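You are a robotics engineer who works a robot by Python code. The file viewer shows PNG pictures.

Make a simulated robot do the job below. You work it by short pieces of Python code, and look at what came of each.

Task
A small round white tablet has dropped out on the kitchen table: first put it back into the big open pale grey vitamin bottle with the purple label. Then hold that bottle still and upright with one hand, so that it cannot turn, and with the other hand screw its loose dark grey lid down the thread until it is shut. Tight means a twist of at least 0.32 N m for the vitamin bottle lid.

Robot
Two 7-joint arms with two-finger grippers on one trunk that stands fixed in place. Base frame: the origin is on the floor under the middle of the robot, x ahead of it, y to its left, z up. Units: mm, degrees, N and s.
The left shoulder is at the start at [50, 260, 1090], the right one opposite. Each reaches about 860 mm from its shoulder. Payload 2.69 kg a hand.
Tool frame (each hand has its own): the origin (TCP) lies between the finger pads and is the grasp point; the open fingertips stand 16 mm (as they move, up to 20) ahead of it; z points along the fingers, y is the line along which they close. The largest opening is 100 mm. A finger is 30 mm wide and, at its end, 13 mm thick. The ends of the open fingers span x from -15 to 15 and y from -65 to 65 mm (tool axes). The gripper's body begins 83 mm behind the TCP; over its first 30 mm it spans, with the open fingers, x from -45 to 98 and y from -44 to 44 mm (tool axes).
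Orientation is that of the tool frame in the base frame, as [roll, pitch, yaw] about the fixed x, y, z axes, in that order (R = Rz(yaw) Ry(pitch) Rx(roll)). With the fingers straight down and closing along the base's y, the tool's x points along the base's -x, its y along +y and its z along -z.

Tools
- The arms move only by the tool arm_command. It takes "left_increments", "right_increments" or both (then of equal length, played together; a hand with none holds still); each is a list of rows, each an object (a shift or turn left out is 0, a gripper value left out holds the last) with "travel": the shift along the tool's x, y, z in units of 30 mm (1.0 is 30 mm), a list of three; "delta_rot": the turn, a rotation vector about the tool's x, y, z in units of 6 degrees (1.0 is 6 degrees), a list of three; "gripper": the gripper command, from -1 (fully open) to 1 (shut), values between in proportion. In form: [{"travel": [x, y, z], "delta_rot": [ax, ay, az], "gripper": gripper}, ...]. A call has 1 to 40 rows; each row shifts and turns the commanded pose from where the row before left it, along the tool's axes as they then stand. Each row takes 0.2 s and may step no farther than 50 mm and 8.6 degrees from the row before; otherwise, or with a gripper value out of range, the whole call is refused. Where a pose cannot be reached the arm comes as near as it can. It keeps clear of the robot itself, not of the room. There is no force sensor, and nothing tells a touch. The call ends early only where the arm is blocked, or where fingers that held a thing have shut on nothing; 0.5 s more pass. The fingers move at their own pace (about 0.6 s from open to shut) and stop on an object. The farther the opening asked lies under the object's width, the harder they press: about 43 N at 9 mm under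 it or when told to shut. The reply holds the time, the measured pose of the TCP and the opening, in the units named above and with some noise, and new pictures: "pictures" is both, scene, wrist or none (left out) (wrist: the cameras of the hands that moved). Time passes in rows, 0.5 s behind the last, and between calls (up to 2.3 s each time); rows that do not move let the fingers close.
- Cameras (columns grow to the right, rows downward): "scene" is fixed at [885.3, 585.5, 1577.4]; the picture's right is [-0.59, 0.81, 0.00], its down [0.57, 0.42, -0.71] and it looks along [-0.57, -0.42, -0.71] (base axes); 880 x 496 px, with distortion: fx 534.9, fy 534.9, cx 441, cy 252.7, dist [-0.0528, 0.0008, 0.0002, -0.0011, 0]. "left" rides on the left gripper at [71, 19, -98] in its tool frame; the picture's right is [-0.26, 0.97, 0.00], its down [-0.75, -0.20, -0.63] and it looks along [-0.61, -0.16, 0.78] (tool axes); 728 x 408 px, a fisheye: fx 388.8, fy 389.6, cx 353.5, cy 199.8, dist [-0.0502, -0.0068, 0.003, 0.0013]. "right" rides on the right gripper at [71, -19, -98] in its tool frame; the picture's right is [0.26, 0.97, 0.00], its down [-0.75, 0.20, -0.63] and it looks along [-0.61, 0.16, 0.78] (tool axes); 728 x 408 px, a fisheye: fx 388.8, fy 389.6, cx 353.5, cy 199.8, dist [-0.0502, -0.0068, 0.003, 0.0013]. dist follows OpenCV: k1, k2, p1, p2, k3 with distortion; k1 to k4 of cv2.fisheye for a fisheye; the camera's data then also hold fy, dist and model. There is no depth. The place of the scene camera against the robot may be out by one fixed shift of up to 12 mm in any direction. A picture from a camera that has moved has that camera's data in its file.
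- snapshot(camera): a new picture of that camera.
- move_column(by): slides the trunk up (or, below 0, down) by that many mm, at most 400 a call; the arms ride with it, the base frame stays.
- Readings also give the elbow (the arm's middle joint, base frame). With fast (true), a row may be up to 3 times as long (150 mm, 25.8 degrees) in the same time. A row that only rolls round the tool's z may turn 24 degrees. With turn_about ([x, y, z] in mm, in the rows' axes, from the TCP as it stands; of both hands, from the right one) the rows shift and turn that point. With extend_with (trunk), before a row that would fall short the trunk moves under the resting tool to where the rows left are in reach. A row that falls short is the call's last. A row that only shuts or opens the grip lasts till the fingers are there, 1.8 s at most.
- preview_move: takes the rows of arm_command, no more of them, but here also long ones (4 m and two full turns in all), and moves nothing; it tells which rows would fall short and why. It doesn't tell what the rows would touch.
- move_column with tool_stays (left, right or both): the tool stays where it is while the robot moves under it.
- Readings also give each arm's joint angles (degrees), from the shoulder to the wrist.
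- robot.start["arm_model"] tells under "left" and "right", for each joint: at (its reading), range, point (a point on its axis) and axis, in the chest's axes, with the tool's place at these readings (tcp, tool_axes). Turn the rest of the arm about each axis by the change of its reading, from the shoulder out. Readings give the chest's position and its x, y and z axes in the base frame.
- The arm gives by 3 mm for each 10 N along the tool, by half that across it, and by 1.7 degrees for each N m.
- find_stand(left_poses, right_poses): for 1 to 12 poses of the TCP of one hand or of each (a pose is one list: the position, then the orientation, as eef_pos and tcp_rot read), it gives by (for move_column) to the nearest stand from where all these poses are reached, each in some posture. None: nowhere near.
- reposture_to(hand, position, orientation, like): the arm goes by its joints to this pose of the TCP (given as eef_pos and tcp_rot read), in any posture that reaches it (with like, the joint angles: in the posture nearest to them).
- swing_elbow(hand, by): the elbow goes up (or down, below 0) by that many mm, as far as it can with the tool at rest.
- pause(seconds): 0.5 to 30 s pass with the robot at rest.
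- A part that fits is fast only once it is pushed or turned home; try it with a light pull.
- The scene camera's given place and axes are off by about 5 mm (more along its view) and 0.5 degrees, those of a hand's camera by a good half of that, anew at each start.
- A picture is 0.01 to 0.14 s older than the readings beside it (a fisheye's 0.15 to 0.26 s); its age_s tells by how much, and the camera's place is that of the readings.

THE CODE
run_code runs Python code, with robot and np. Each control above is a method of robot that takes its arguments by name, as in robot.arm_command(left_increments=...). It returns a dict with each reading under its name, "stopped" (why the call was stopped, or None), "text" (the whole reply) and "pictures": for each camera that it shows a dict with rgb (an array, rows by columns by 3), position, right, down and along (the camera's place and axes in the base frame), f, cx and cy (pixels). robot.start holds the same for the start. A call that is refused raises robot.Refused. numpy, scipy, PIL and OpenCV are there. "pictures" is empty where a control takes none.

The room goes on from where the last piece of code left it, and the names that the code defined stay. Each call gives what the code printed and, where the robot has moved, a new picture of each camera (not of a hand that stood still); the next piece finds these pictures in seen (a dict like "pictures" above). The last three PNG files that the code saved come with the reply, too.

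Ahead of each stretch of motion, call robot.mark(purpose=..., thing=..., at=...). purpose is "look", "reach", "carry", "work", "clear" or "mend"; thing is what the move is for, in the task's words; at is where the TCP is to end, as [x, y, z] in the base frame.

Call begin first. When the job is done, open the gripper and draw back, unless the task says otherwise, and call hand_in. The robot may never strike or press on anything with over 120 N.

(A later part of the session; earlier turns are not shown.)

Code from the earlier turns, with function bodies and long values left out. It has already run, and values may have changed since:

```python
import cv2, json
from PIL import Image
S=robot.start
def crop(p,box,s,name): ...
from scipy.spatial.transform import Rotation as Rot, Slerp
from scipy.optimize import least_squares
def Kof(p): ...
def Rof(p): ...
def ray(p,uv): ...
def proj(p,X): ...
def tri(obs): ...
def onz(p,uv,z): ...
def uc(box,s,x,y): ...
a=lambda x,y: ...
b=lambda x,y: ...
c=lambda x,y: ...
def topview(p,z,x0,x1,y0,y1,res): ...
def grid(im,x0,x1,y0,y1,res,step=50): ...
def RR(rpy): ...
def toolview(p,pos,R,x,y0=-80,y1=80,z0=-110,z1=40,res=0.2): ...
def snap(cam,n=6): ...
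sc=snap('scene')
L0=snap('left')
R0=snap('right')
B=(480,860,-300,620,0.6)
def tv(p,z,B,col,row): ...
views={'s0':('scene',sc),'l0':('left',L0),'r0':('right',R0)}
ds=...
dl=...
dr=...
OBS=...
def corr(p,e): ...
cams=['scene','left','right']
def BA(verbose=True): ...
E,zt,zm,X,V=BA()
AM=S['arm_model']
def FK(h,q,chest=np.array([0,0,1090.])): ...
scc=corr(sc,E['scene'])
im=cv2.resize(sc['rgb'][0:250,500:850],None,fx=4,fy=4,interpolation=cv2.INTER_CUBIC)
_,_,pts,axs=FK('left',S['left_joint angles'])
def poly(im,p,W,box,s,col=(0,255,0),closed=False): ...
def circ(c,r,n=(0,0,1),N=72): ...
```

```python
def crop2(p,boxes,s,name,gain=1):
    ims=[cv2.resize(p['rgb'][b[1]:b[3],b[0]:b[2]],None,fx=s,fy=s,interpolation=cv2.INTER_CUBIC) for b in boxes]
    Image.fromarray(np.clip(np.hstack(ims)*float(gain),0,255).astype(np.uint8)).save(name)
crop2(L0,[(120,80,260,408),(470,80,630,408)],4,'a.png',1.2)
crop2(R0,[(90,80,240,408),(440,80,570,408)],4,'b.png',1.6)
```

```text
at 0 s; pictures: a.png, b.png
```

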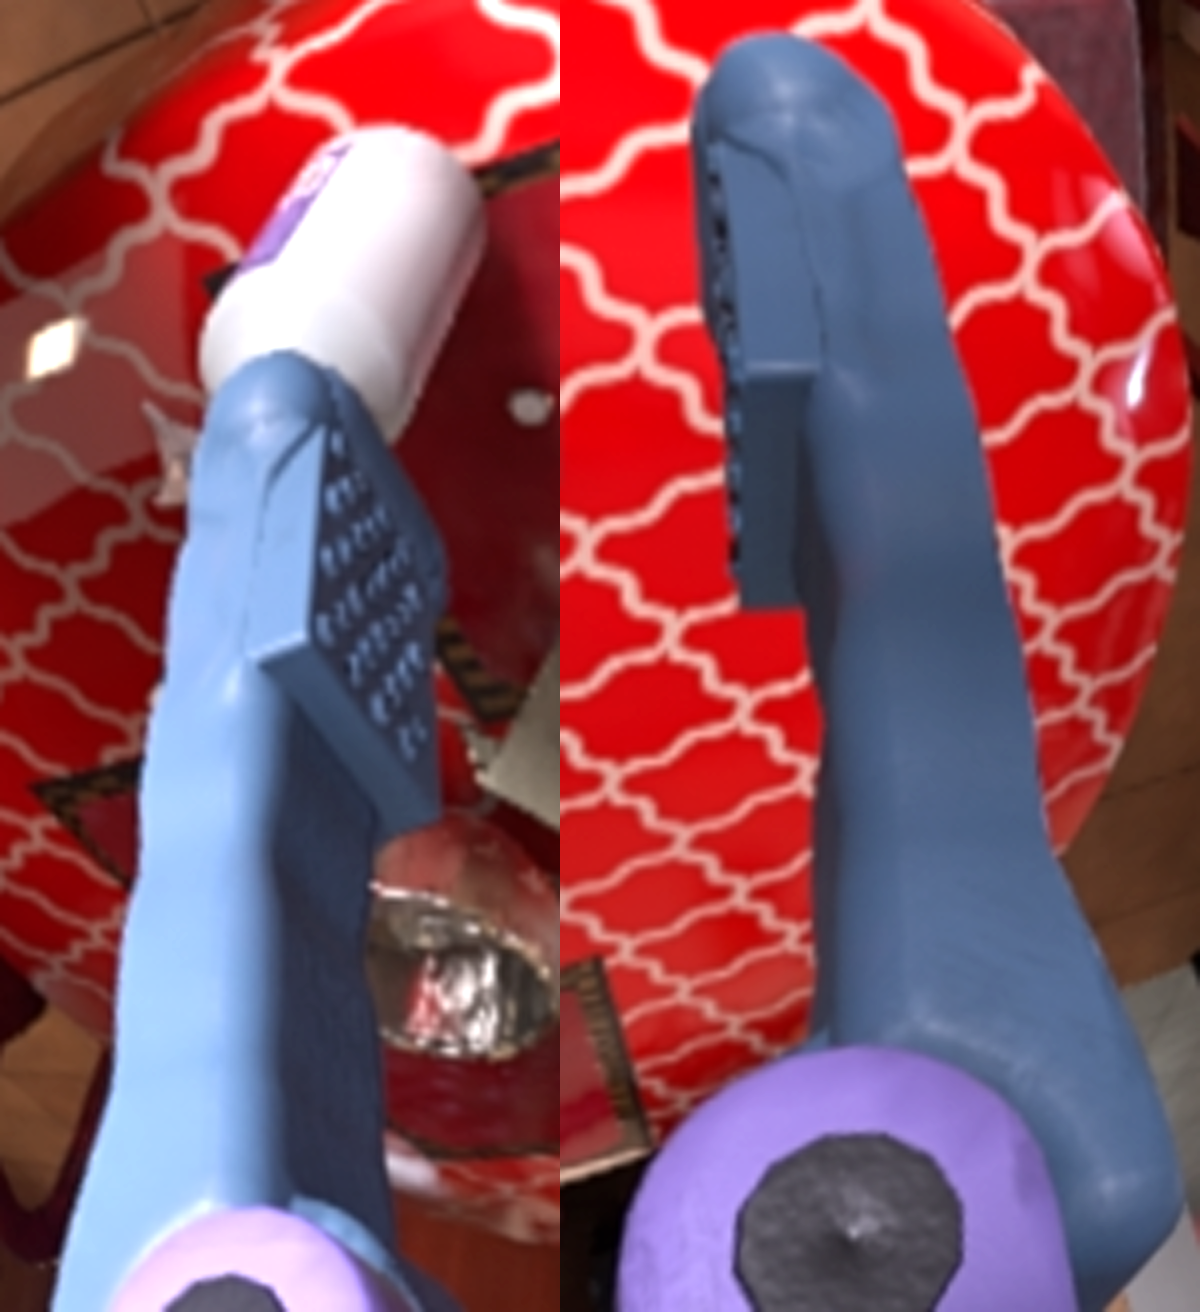

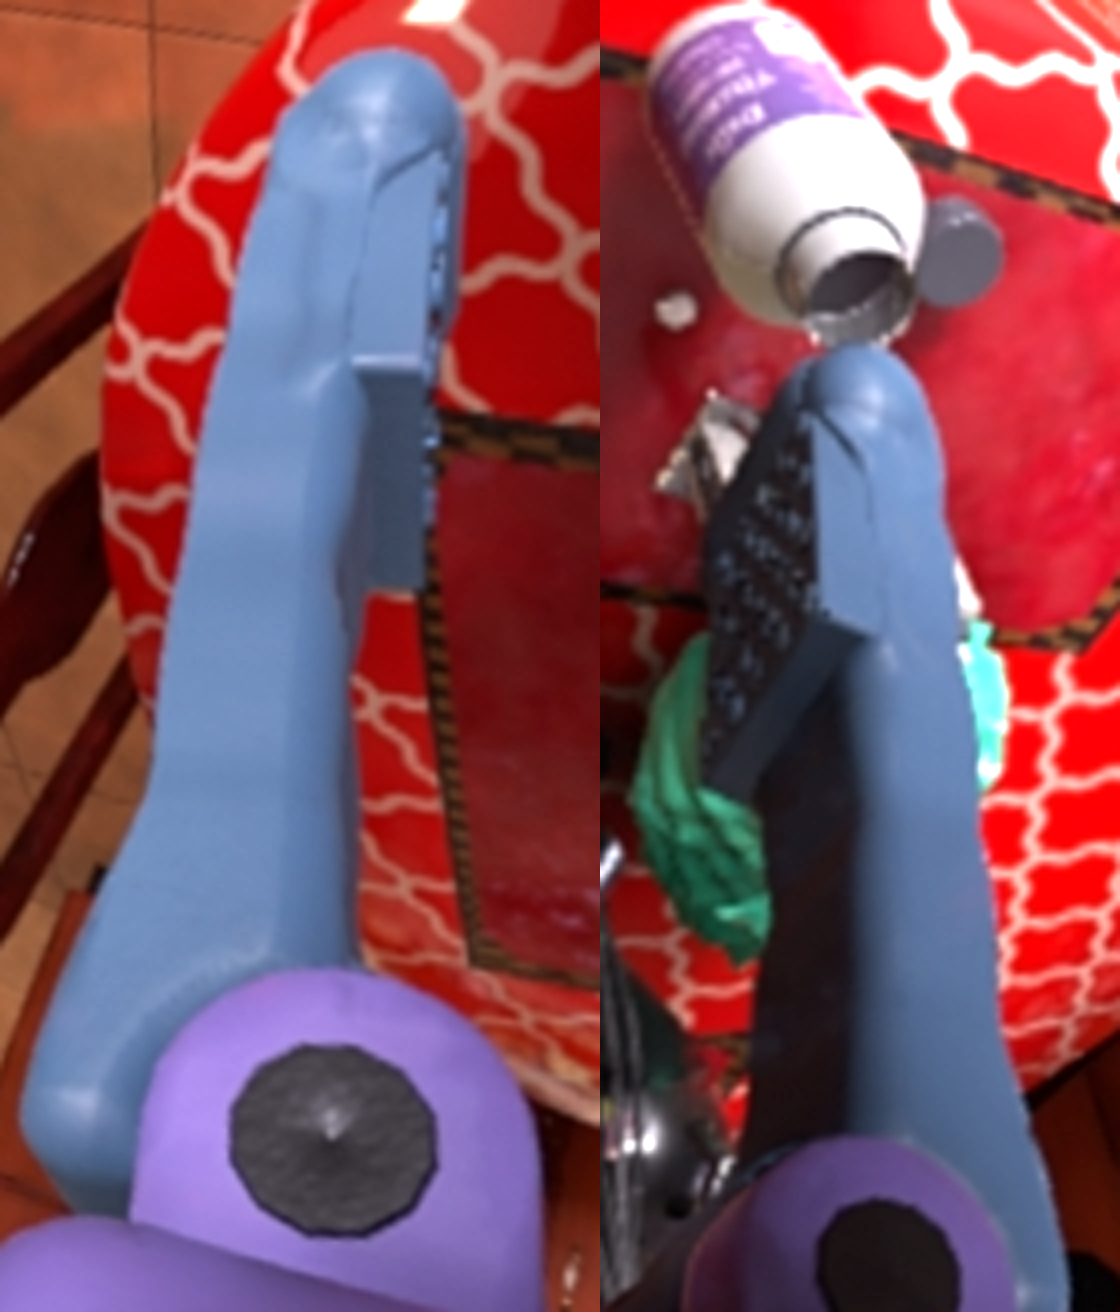

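```python
POSE={'l0':(np.array(S['left_eef_pos']),RR(S['left_tcp_rot'])),'r0':(np.array(S['right_eef_pos']),RR(S['right_tcp_rot']))}
for v in('l0','r0'):
    p=views[v][1];t,R=POSE[v];print(v,R.T@(p['position']-t));print((R.T@Rof(p)).T.round(4).tolist())
# finger marks: (view, pose key, name, sx, sy, uv, sigma)
FO=[]
def fo(v,pk,n,sx,sy,box,x,y,sg=.7,s=4): FO.append((v,pk,n,sx,sy,np.array(uc(box,s,x,y)),sg))
fo('l0','l0','A',1,-1,(120,80),309,638);fo('l0','l0','A',-1,-1,(120,80),439,822);fo('l0','l0','B',1,-1,(120,80),324,428)
fo('l0','l0','A',1,1,(330,80),746,369);fo('l0','l0','A',-1,1,(330,80),740,609);fo('l0','l0','B',1,1,(330,80),722,147);fo('l0','l0','H',1,1,(330,80),850,1235)
fo('r0','r0','A',1,-1,(90,80),420,362);fo('r0','r0','A',-1,-1,(90,80),419,590);fo('r0','r0','B',1,-1,(90,80),435,155);fo('r0','r0','H',1,-1,(90,80),334,1138)
fo('r0','r0','A',1,1,(290,80),821,613);fo('r0','r0','A',-1,1,(290,80),702,787);fo('r0','r0','B',1,1,(290,80),812,421);fo('r0','r0','H',1,1,(290,80),889,1272,1.2)
fo('s0','l0','H',-1,-1,(520,0),281,524);fo('s0','l0','H',-1,1,(520,0),523,610);fo('s0','l0','A',-1,-1,(520,0),211,680);fo('s0','l0','A',1,-1,(520,0),243,643)
fo('s0','r0','H',-1,1,(180,0),337,53)
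def BA(verbose=True):
    names=sorted({o[1] for o in OBS}); names=[n for n in names if sum(o[1]==n for o in OBS)>1]
    X0=[tri([(views[o[0]][1],o[2]) for o in OBS if o[1]==n])[0] for n in names]
    names+=['A','B','H'];X0+=[[13,41,-29],[13,48,-4],[17,30,-80]]
    vs=list(views)
    def un(x): return {c:x[6*i:6*i+6] for i,c in enumerate(cams)},x[18],x[19],dict(zip(names,x[20:20+3*len(names)].reshape(-1,3))),dict(zip(vs,x[20+3*len(names):].reshape(-1,6)))
    def f(x,show=False):
        E,zt,zm,X,V=un(x); r=[]
        for v,(c,p) in views.items():
            oo=[o for o in OBS if o[0]==v and o[1] in X]
            if oo:
                e=proj(corr(p,E[c]+V[v]),np.array([X[o[1]] for o in oo]))-np.array([o[2] for o in oo])
                r+=list((e/np.array([o[3] for o in oo])[:,None]).ravel())
                if show: print(v,[(o[1],ee.round(1).tolist()) for o,ee in zip(oo,e) if np.abs(ee).max()>1.2])
            oo=[o for o in FO if o[0]==v]
            if oo:
                e=proj(corr(p,E[c]+V[v]*0),np.array([POSE[o[1]][0]+POSE[o[1]][1]@(X[o[2]]*[o[3],o[4],1]) for o in oo]))-np.array([o[5] for o in oo])
                r+=list((e/np.array([o[6] for o in oo])[:,None]).ravel())
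                if show: print(v,'finger',e.round(1).tolist())
        for v,(c,p) in views.items(): r+=list(V[v]/np.array([.4,.4,.4,.06,.06,.06])*(20 if c=='scene' else 1))
        for n in names:
            if n[0]=='J': r.append((X[n][2]-zt)/.2)
            if n[0]=='M': r.append((X[n][2]-zm)/.3)
        r.append((zm-zt-2)/1.5)
        r+=list(E['scene']/[8,8,9,.35,.35,.35])
        for c in('left','right'): r+=list(E[c]/[2,2,5,.25,.25,.25])
        return np.array(r)
    s=least_squares(f,np.r_[np.zeros(18),750,752,np.ravel(X0),np.zeros(6*len(vs))],loss='soft_l1',f_scale=2)
    sd=np.sqrt(np.diag(np.linalg.inv(s.jac.T@s.jac)))
    E,zt,zm,X,V=un(s.x); sE,szt,szm,sX,_=un(sd)
    if verbose:
        f(s.x,True)
        print('cost',s.cost,len(s.fun)-len(s.x),'zt',zt,szt,'zm',zm,szm)
        for c in cams: print(c,E[c],sE[c])
        for n in names:
            if n[0] not in 'JM': print(n,X[n],sX[n])
    return E,zt,zm,X,V
E,zt,zm,X,V=BA()

def down(psi): # fingers down, tool x heading psi
    return RR([180,0,psi])
def gval(w): return float(np.clip(1-w/50,-1,1))
def rows_from(poses,grips=None):
    out=[]
    for i in range(1,len(poses)):
        (p0,R0_),(p1,R1)=poses[i-1],poses[i]
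        d={'travel':(R0_.T@(p1-p0)/30).tolist(),'delta_rot':(np.degrees(Rot.from_matrix(R0_.T@R1).as_rotvec())/6).tolist()}
        if grips is not None and grips[i-1] is not None: d['gripper']=float(grips[i-1])
        out.append(d)
    return out
def ease(n,ramp=.3):
    t=(np.arange(n)+.5)/n; v=np.minimum(1,np.minimum(t,1-t)/ramp); v=np.sin(v*np.pi/2)
    return np.r_[0,np.cumsum(v)/v.sum()]
from math import comb
def bez(ctrl,s):
    ctrl=np.array(ctrl,float);k=len(ctrl)-1;t=np.linspace(0,1,400)
    C=sum(comb(k,i)*np.outer(t**i*(1-t)**(k-i),ctrl[i]) for i in range(k+1))
    l=np.r_[0,np.cumsum(np.linalg.norm(np.diff(C,axis=0),axis=1))]
    if l[-1]<1e-6: return np.tile(ctrl[0],(len(s),1))
    return np.array([np.interp(s*l[-1],l,C[:,j]) for j in range(3)]).T
def dpath(ctrl,psi0,psi1,n):
    s=ease(n);return [(p,down(psi0+(psi1-psi0)*u)) for p,u in zip(bez(ctrl,s),s)]
def stat(rows): return len(rows),round(max(np.linalg.norm(r.get('travel',[0]))*30 for r in rows),1),round(max(np.linalg.norm(r.get('delta_rot',[0]))*6 for r in rows),1)
p0=np.array([409.2,470.2,1200])
pa=dpath([p0,[600,290,1080],[673,215,1030],[673,215,930]],180,275,18)+dpath([[673,215,930],[673,215,776]],275,275,6)[1:]
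rw=rows_from(pa);print(stat(rw))
print(robot.preview_move(left_increments=rw)['text'])
```

```text
l0 [ 70.8   17.73 -97.63]
[[-0.2569, 0.9664, -0.002], [-0.7511, -0.2009, -0.6289], [-0.6082, -0.16, 0.7775]]
r0 [ 69.9  -19.33 -96.43]
[[0.2578, 0.9662, 0.0011], [-0.7506, 0.201, -0.6294], [-0.6084, 0.1615, 0.777]]
s0 []
s0 finger [[0.3, 0.4], [-0.2, 0.6], [-0.5, -0.6], [-0.2, -0.3], [0.1, -0.7]]
l0 [('J10', [0.0, 1.5]), ('nap1', [-2.4, 1.0])]
l0 finger [[-0.6, -0.2], [0.2, -0.2], [0.1, 0.8], [-0.1, 0.2], [0.4, -0.2], [0.3, -0.2], [-0.1, -0.1]]
r0 [('J9', [-0.2, 1.3])]
r0 finger [[0.0, 0.3], [0.5, -0.5], [0.4, -0.3], [-0.1, -0.1], [0.0, -0.1], [-0.5, 0.6], [-0.0, -0.2], [-0.0, 1.0]]
cost 30.187477936502244 91 zt 757.7143164325045 3.0155487517522634 zm 759.2322901380061 3.1272015932500166
scene [ 3.81  9.87 -2.46  0.03 -0.09  0.  ] [2.15 2.46 2.36 0.18 0.16 0.09]
left [ 0.62 -0.7   2.84 -0.16 -0.03  0.22] [0.23 1.31 1.88 0.15 0.1  0.09]
right [ 2.59  0.72 -5.7  -0.13  0.33 -0.05] [0.28 1.31 1.92 0.15 0.12 0.08]
lid [601.05 329.99 779.87] [1.48 0.88 3.05]
mouth [564.73 199.81 924.35] [1.28 1.02 2.67]
nap1 [723.31 253.67 842.43] [2.03 2.6  5.18]
tab [671.5  217.83 764.82] [1.62 1.02 3.11]
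wire [720.49 326.79 883.68] [1.76 1.43 3.38]
A [ 10.44  43.46 -22.55] [0.14 0.43 2.08]
B [ 9.96 51.72  4.81] [0.59 0.69 2.31]
H [ 12.82  31.83 -76.55] [0.76 0.3  2.16]
(24, np.float64(33.8), np.float64(6.7))
left hand would fall short: row 11, 12, 13, 14, 15, 21, 22, 23 (row 11: joint 1, 2 at its end (1 is at the shoulder); short by 13.0 mm and 2.0 degrees; another posture of the arm reaches the last pose; with extend_with the robot looks for a place from which the rows are in reach)
at 0 s; pictures: scene
```

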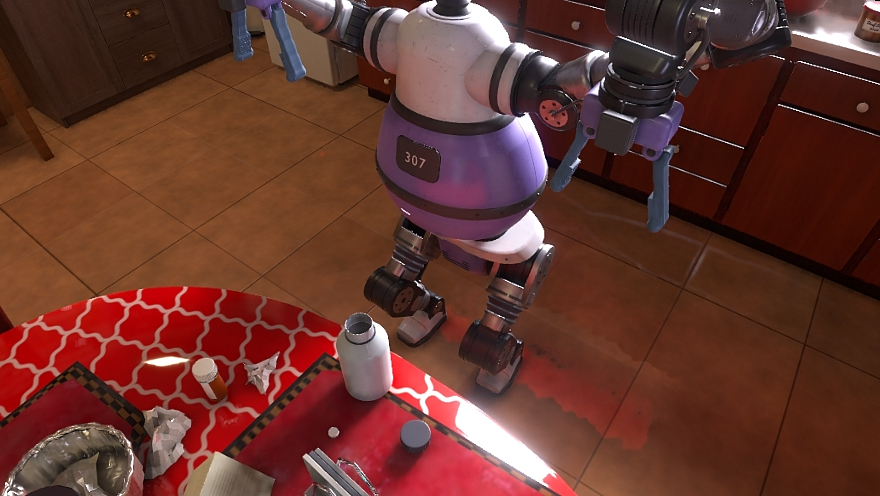

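```python
def IK(h,p,R,q0,chest=np.array([0,0,1090.]),w=0.01,elbow=None):
    lo,hi=np.array(AM[h]['range']).T
    def f(q):
        t,Rq,pts,_=FK(h,q,chest)
        r=np.r_[t-p,np.degrees(Rot.from_matrix(Rq@R.T).as_rotvec())*3,w*(q-q0)]
        if elbow is not None: r=np.r_[r,0.05*(pts[3][2]-elbow)]
        return r
    s=least_squares(f,np.clip(q0,lo+.1,hi-.1),bounds=(lo,hi))
    return s.x,np.linalg.norm(s.fun[:6])
qL=np.array(S['left_joint angles']);qR=np.array(S['right_joint angles'])
rng=np.random.default_rng(0)
lo,hi=np.array(AM['left']['range']).T
tgt=np.array([610,290,1030.])
sols=[]
for i in range(80):
    q,e=IK('left',tgt,down(275),rng.uniform(lo,hi),w=0.002)
    if e<.5: sols.append(q)
sols.sort(key=lambda q:(np.sign(q[5]),q[2]))
for q in sols:
    path=[FK('left',qL+(q-qL)*u) for u in np.linspace(0,1,21)]
    T=np.array([a[0] for a in path]);d=(tgt-p0)/np.linalg.norm(tgt-p0)
    dev=np.linalg.norm(np.cross(T-p0,d),axis=1).max(); tilt=max(np.degrees(np.arccos(-a[1][2,2])) for a in path[1:-1])
    print(q.round(0),FK('left',q)[2][3].round(0),round(dev),round(T[:,2].min()),round(tilt))
```

```text
[ 123.   27. -130.   61.  127.  -86.  117.] [ 308.  397. 1245.] 245 909 46
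[ 121.   29. -124.   61.  122.  -88.  119.] [ 310.  404. 1234.] 246 913 44
[ 115.   31. -112.   61.  112.  -94.  122.] [ 317.  416. 1207.] 249 920 40
[ 112.   32. -105.   61.  107.  -97.  123.] [ 320.  420. 1193.] 250 923 37
[ 108.   33.  -97.   61.  102. -100.  124.] [ 324.  423. 1177.] 251 926 35
[ 106.   33.  -93.   61.   99. -102.  124.] [ 327.  424. 1167.] 252 927 34
[  98.   33.  -77.   61.   88. -108.  124.] [ 335.  421. 1136.] 256 931 31
[  91.   30.  -62.   61.   76. -115.  123.] [ 344.  411. 1104.] 261 932 27
[  91.   30.  -62.   61.   76. -115.  123.] [ 344.  411. 1104.] 261 932 27
[  91.   30.  -62.   61.   76. -115.  123.] [ 344.  411. 1104.] 261 932 27
[  91.   30.  -62.   61.   76. -115.  123.] [ 344.  411. 1104.] 261 932 27
[  91.   30.  -62.   61.   76. -115.  123.] [ 344.  411. 1104.] 261 932 27
[  91.   30.  -62.   61.   76. -115.  123.] [ 344.  411. 1104.] 261 932 27
[ 120.  -23.  123.   61. -124.  -88.   65.] [ 323.  147. 1237.] 465 852 65
[ 120.  -23.  123.   61. -124.  -88.   65.] [ 323.  147. 1237.] 465 852 65
[ 120.  -23.  123.   61. -124.  -88.   65.] [ 323.  147. 1237.] 465 852 65
[ 130.  -14.  147.   61. -146.  -79.   74.] [ 309.  189. 1282.] 519 801 74
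[ 130.   21. -147.   61.  -38.   80.  -69.] [ 302.  367. 1276.] 394 988 90
[ 130.   21. -147.   61.  -38.   80.  -69.] [ 302.  367. 1276.] 394 988 90
[ 130.   21. -147.   61.  -38.   80.  -69.] [ 302.  367. 1276.] 394 988 90
[ 122.   28. -126.   61.  -56.   88.  -62.] [ 310.  402. 1237.] 378 1008 97
[ 113.   32. -107.   61.  -71.   95.  -58.] [ 319.  419. 1198.] 362 1012 103
[ 112.   32. -106.   61.  -72.   96.  -57.] [ 320.  420. 1195.] 361 1012 103
[ 111.   33. -103.   61.  -74.   97.  -57.] [ 321.  421. 1189.] 358 1013 104
[ 111.   33. -102.   61.  -74.   97.  -57.] [ 321.  421. 1188.] 358 1013 104
[108.  33. -98.  61. -77.  99. -57.] [ 324.  423. 1178.] 354 1013 105
[108.  33. -96.  61. -78. 100. -56.] [ 324.  423. 1176.] 353 1013 105
[106.  33. -93.  61. -81. 102. -56.] [ 327.  424. 1167.] 350 1014 106
[105.  33. -91.  61. -82. 102. -56.] [ 327.  424. 1164.] 349 1014 106
[ 98.  33. -76.  61. -93. 109. -56.] [ 335.  421. 1133.] 338 1014 110
[ 96.  32. -73.  61. -95. 110. -56.] [ 337.  419. 1127.] 336 1013 110
[ 94.  31. -68.  61. -99. 112. -56.] [ 340.  416. 1116.] 333 1013 112
[  92.   31.  -64.   61. -102.  114.  -56.] [ 343.  413. 1108.] 331 1013 113
[  91.   30.  -62.   61. -104.  115.  -57.] [ 344.  411. 1104.] 329 1013 113
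[  91.   30.  -62.   61. -104.  115.  -57.] [ 344.  411. 1104.] 329 1013 113
at 0 s; pictures: none, as the robot has not moved
```

```python
tgt=np.array([635,255,1045.])
q,e=IK('left',tgt,down(255),np.array([115,28,-112,55,112,-94,100.]));print(q,e)
def show(r,h='left'):
    print('t',r['time'],'stopped',r['stopped'],'chest',r['chest position'])
    for hh in ([h] if h!='both' else ['left','right']):
        print(hh,r[hh+'_eef_pos'],r[hh+'_tcp_rot'],'w',r[hh+'_grip_width'],'q',r[hh+'_joint angles'],'elbow',r[hh+'_elbow'])
robot.mark(purpose='reach',thing='small round white tablet',at=[672,218,781])
try:
    r=robot.reposture_to(hand='left',position=tgt.tolist(),orientation=[180,0,-105],like=q.tolist());show(r,'both');print(r['text'])
except robot.Refused as ex: print('refused',ex)
```

```text
[ 113.79   22.6  -110.85   49.78  113.78  -95.88   99.39] 0.000696015958001069
t 4.9 stopped None chest [0.3, 0.1, 1089.9]
left [634.4, 253.5, 1046.0] [-179.8, -0.2, -105.0] w 100.1 q [111.7, 23.3, -105.6, 49.9, 109.6, -97.6, 100.2] elbow [342.9, 374.3, 1198.5]
right [442.6, -43.5, 1230.8] [179.9, 0.0, 180.0] w 100.1 q [126.8, 9.8, -82.4, 66.4, -59.6, 115.2, -113.9] elbow [312.5, -296.6, 1289.6]
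time: 4.9
left_eef_pos: [634.4, 253.5, 1046.0]
left_tcp_rot: [-179.8, -0.2, -105.0]
left_grip_width: 100.1
left_joint angles: [111.7, 23.3, -105.6, 49.9, 109.6, -97.6, 100.2]
left_elbow: [342.9, 374.3, 1198.5]
right_eef_pos: [442.6, -43.5, 1230.8]
right_tcp_rot: [179.9, 0.0, 180.0]
right_grip_width: 100.1
right_joint angles: [126.8, 9.8, -82.4, 66.4, -59.6, 115.2, -113.9]
right_elbow: [312.5, -296.6, 1289.6]
trunk travel left (down, up): [-148.0, 174.0]
chest position: [0.3, 0.1, 1089.9]
chest axes: [[1.0, 0.0, 0.0001], [0.0, 1.0, 0.0001], [-0.0001, -0.0001, 1.0]]
at 5 s; pictures: scene, left
```

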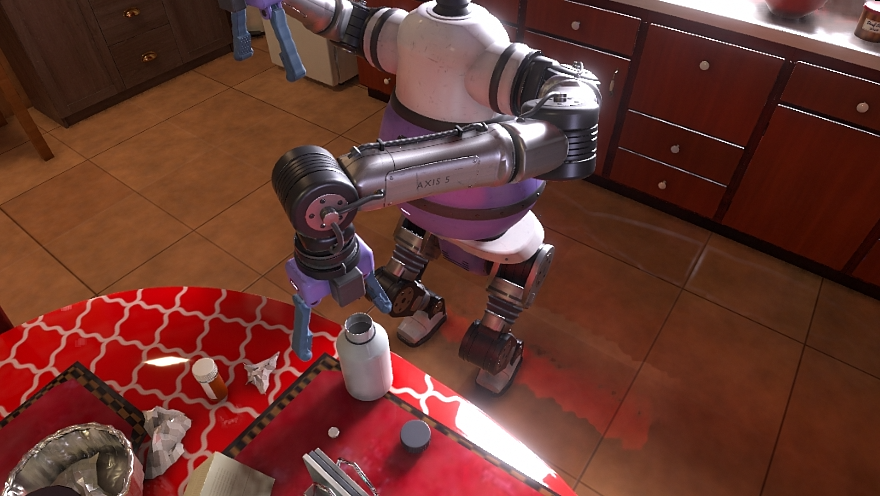

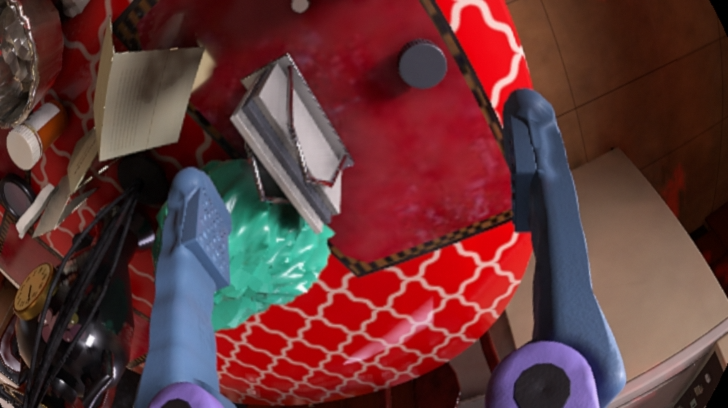

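```python
LOG=[(S['pictures']['left'],S)]
def take(tag,r,hand='left',scene=True):
    p=snap(hand);views[hand[0]+tag]=(hand,p)
    t,R=np.array(r[hand+'_eef_pos']),RR(r[hand+'_tcp_rot']);POSE[hand[0]+tag]=(t,R)
    print('cam in tool',R.T@(p['position']-t),(R.T@Rof(p)).T.round(4).tolist())
    if hand=='left':LOG.append((p,r))
    s=snap('scene') if scene else None
    return p,s
L1,s1=take('1',r)
print(FK('left',r['left_joint angles'],np.array(r['chest position']))[0])
def mark_pts(p,cam,box,s,pts,name=None,gain=1,extra=()):
    im=cv2.resize(p['rgb'][box[1]:box[3],box[0]:box[2]],None,fx=s,fy=s,interpolation=cv2.INTER_CUBIC)
    im=np.clip(im*float(gain),0,255).astype(np.uint8)
    pc=corr(p,E[cam])
    for n,W in pts.items():
        uv=(proj(pc,W)-box[:2]+.5)*s-.5
        if np.all(np.abs(uv)<5000):
            cv2.drawMarker(im,tuple(uv.round().astype(int).tolist()),(0,255,0),0,6);cv2.putText(im,n,tuple((uv+6).round().astype(int).tolist()),0,.4,(0,255,0))
    for W in extra: poly(im,pc,W,box,s,(0,255,255))
    if name: Image.fromarray(im).save(name)
    return im
WX={k:v for k,v in X.items() if k not in 'ABH'}
mark_pts(L1,'left',(220,0,540,290),4,WX,'a.png')
def fpts(pk): 
    t,R=POSE[pk];return {f'{n}{sx}{sy}':t+R@(X[n]*[sx,sy,1]) for n in 'AH' for sx in(-1,1) for sy in(-1,1)}
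_=mark_pts(s1,'scene',(270,230,410,370),8,fpts('l1'),'b.png',1.3)
```

```text
cam in tool [ 70.2   18.52 -97.82] [[-0.2581, 0.9661, -0.0003], [-0.7514, -0.2009, -0.6285], [-0.6073, -0.162, 0.7778]]
[ 635.49  254.53 1044.67]
at 5 s; pictures: a.png, b.png
```

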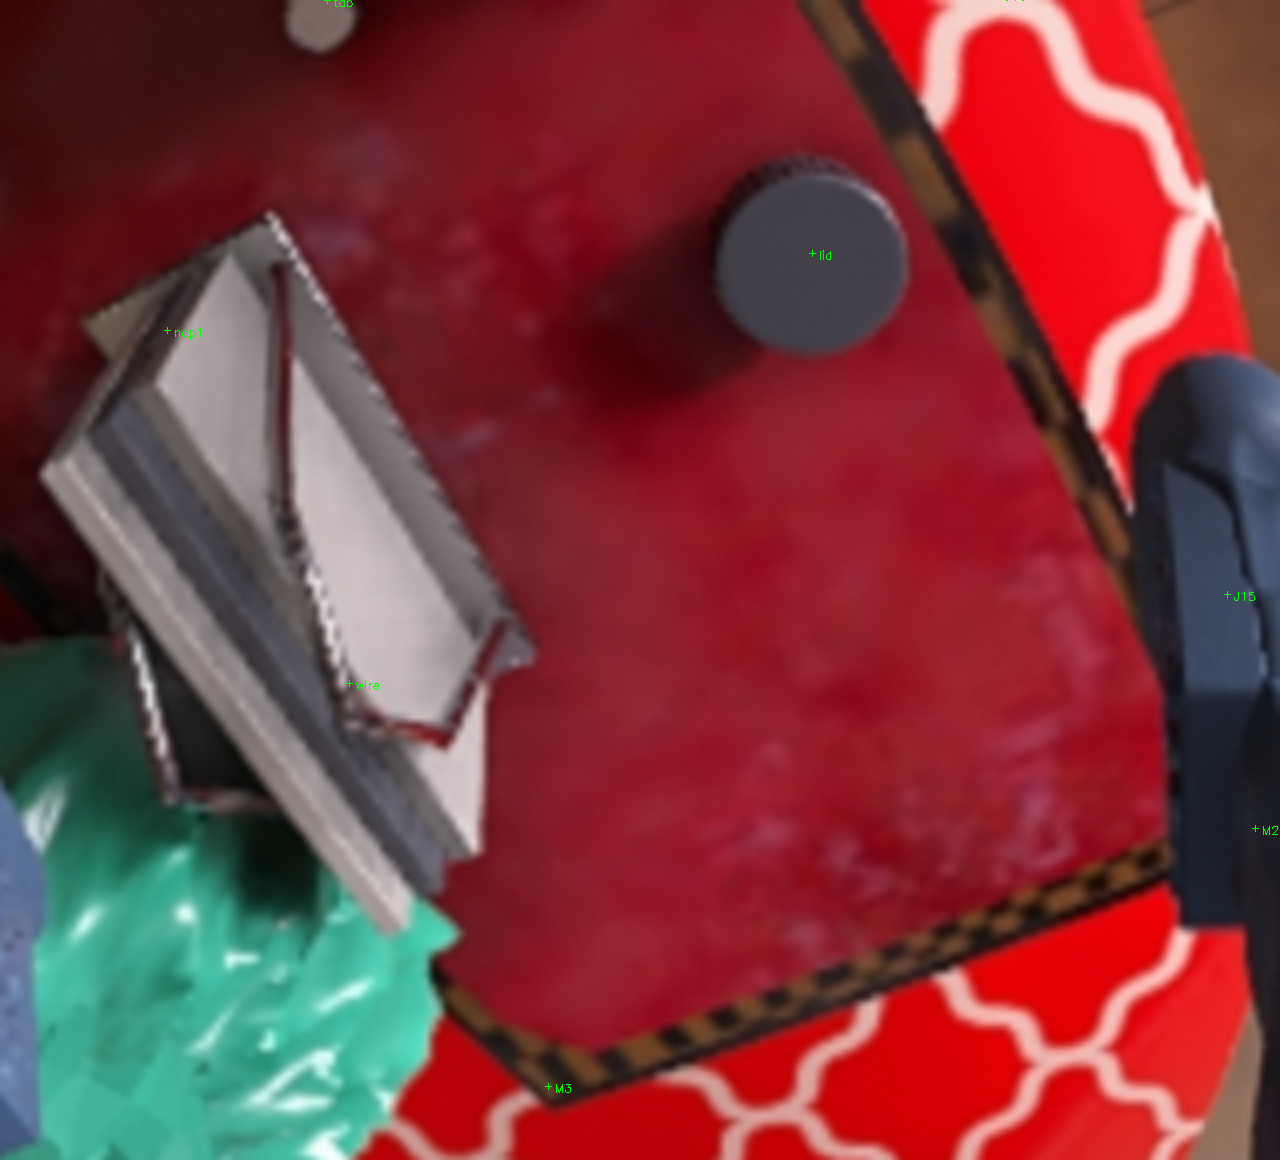

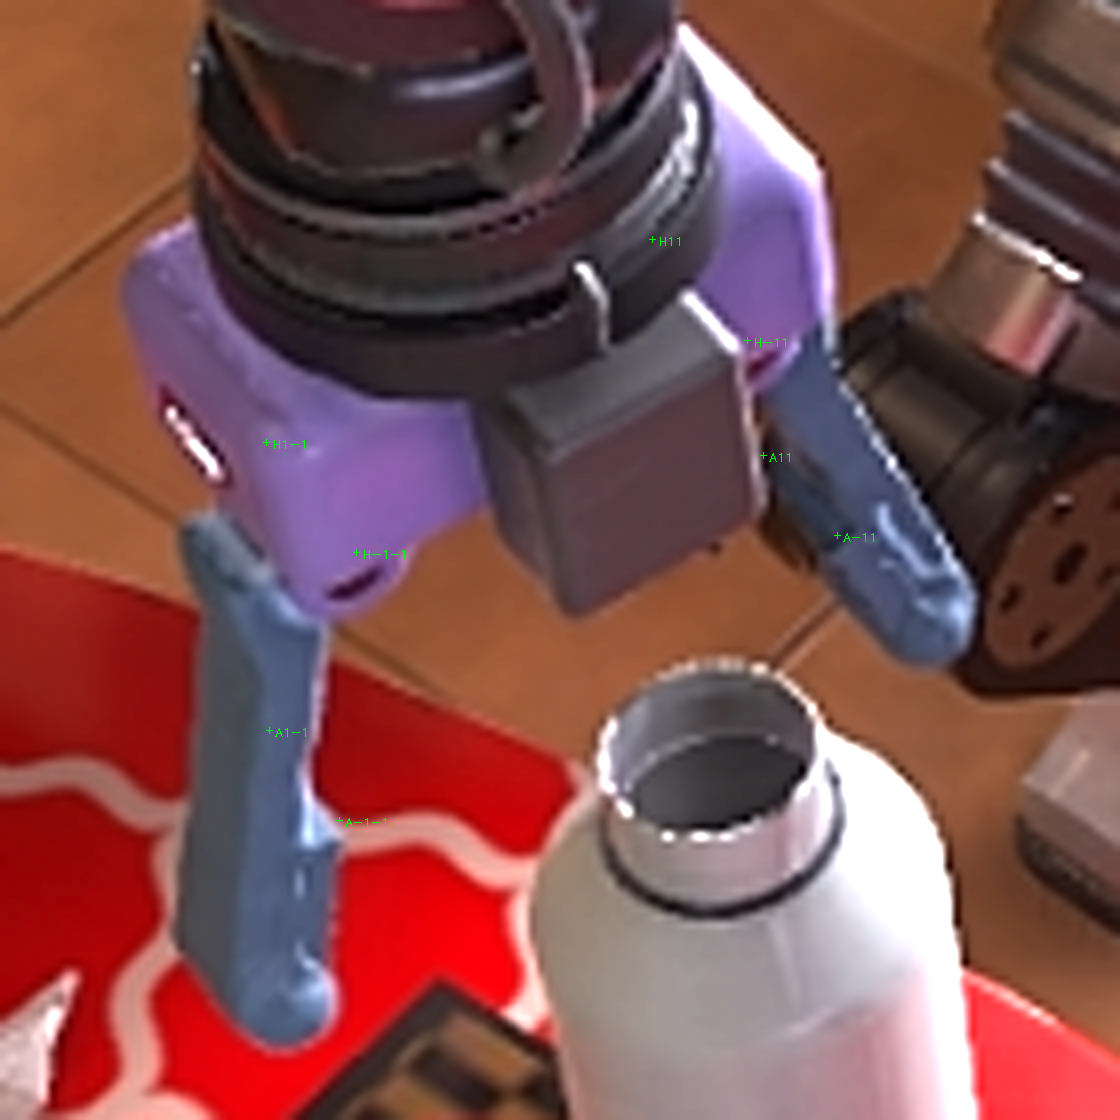

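```python
def ob(v,n,box,s,x,y,sg=.6): OBS.append((v,n,np.array(uc(box,s,x,y)),sg))
ob('l1','tab',(220,0),4,320,20,.8);ob('l1','lid',(220,0),4,812,264);ob('l1','M3',(220,0),4,553,1110);ob('l1','wire',(220,0),4,348,716,1.5);ob('l1','nap1',(220,0),4,155,385,1)
ob('l1','nap2',(220,0),4,42,474,1);ob('s0','nap2',(280,290),5,113,833,1);ob('l0','nap2',(150,80),5,652,850,1)
ob('l1','nb1',(220,0),4,270,212,1);ob('l0','nb1',(150,80),5,652,567,1);ob('r0','nb1',(400,60),5,340,590,1)
OBS[:]=[o for o in OBS if not(o[0]=='l0' and o[1]=='nap1')]
fo('s0','l1','H',-1,-1,(270,230),356,584,s=8);fo('s0','l1','H',-1,1,(270,230),755,367,1,s=8);fo('s0','l1','A',-1,-1,(270,230),340,838,1,s=8)
E,zt,zm,X,V=BA()
cur=np.array([635,254.5,1045.])
pa=dpath([cur,[671,218,990],[671,218,920],[671,218,850]],255,275,10)+dpath([[671,218,850],[671,218,780]],275,275,4)[1:]
rw=rows_from(pa);print(stat(rw))
print(robot.preview_move(left_increments=rw)['text'])
```

```text
s0 []
s0 finger [[0.2, 0.8], [0.5, 1.2], [-0.5, -0.0], [-0.1, 0.2], [-0.7, -0.2], [-0.1, -2.5], [-0.5, -2.3], [-0.3, -0.7]]
l0 [('J10', [-0.2, 1.8]), ('M3', [1.4, 0.0]), ('nap2', [0.7, 1.6])]
l0 finger [[-0.8, -0.1], [0.2, -0.2], [0.0, 1.0], [-0.1, 0.2], [0.4, -0.0], [0.1, -0.1], [-0.0, -0.3]]
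r0 []
r0 finger [[-0.2, 0.3], [0.4, -0.6], [0.2, -0.4], [0.1, 0.1], [-0.1, -0.1], [-0.8, 0.4], [-0.2, -0.3], [0.6, 0.7]]
l1 [('M3', [-0.5, -1.6])]
cost 59.09047892185569 111 zt 762.8141442923892 2.8594715277508533 zm 764.7569920093994 2.94247851473171
scene [ 4.9   7.7  -1.41 -0.03 -0.2   0.09] [1.6  2.15 1.78 0.14 0.13 0.08]
left [ 0.68 -0.74  1.61 -0.25 -0.05  0.23] [0.2  1.3  1.8  0.15 0.08 0.08]
right [ 2.52  0.29 -7.03 -0.43  0.38 -0.09] [0.23 1.3  1.83 0.14 0.1  0.08]
lid [601.55 329.84 784.14] [0.78 0.76 2.84]
mouth [565.26 200.16 927.74] [0.95 0.98 2.61]
nap1 [725.71 257.66 856.85] [1.03 0.99 3.05]
nap2 [750.27 256.6  871.31] [1.05 0.94 2.89]
nb1 [712.26 255.64 765.99] [1.52 1.16 4.02]
tab [672.69 218.73 770.04] [0.86 0.89 3.02]
wire [720.81 327.9  889.93] [1.04 1.01 2.86]
A [ 10.57  43.89 -22.93] [0.13 0.37 2.07]
B [10.15 52.08  4.43] [0.57 0.63 2.29]
H [ 13.43  32.1  -77.48] [0.61 0.28 2.12]
(14, np.float64(26.3), np.float64(2.5))
every row is in reach
at 5 s; pictures: scene
```

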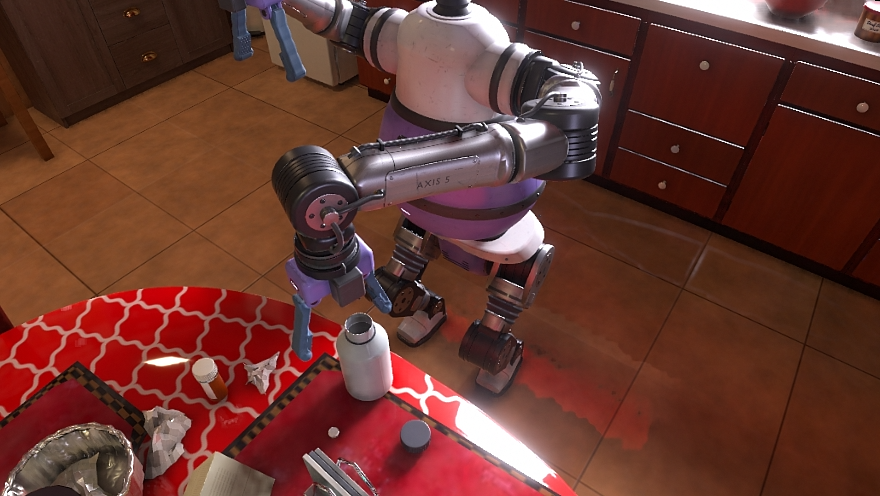

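```python
CMD={}
pa=dpath([cur,[672,218.5,990],[672,218.5,920],[672,218.5,835]],255,275,11)
rw=rows_from(pa,[gval(w) for w in np.r_[np.linspace(85,36,5),[36]*6]]);print(stat(rw))
r=robot.arm_command(left_increments=rw);show(r);CMD['left']=pa[-1]
L2,s2=take('2',r)
WX={k:v for k,v in X.items() if k not in 'ABH'}
_=mark_pts(L2,'left',(0,0,728,408),2,WX,'a.png')
_=mark_pts(s2,'scene',(270,320,410,460),8,{'tcp':POSE['l2'][0],**{k:v for k,v in fpts('l2').items() if k[0]=='H'}},'b.png',1.3)
```

```text
(11, np.float64(25.7), np.float64(2.3))
t 7.4 stopped None chest [0.4, 0.4, 1090.6]
left [671.2, 218.0, 835.0] [179.9, 0.0, -85.1] w 35.8 q [92.1, 14.2, -110.5, 39.0, 107.1, -79.2, 117.7] elbow [376.8, 323.5, 1095.3]
cam in tool [ 70.36  17.75 -98.17] [[-0.2548, 0.967, 0.001], [-0.7516, -0.1974, -0.6294], [-0.6084, -0.1611, 0.7771]]
at 7 s; pictures: scene, left, a.png, b.png
```

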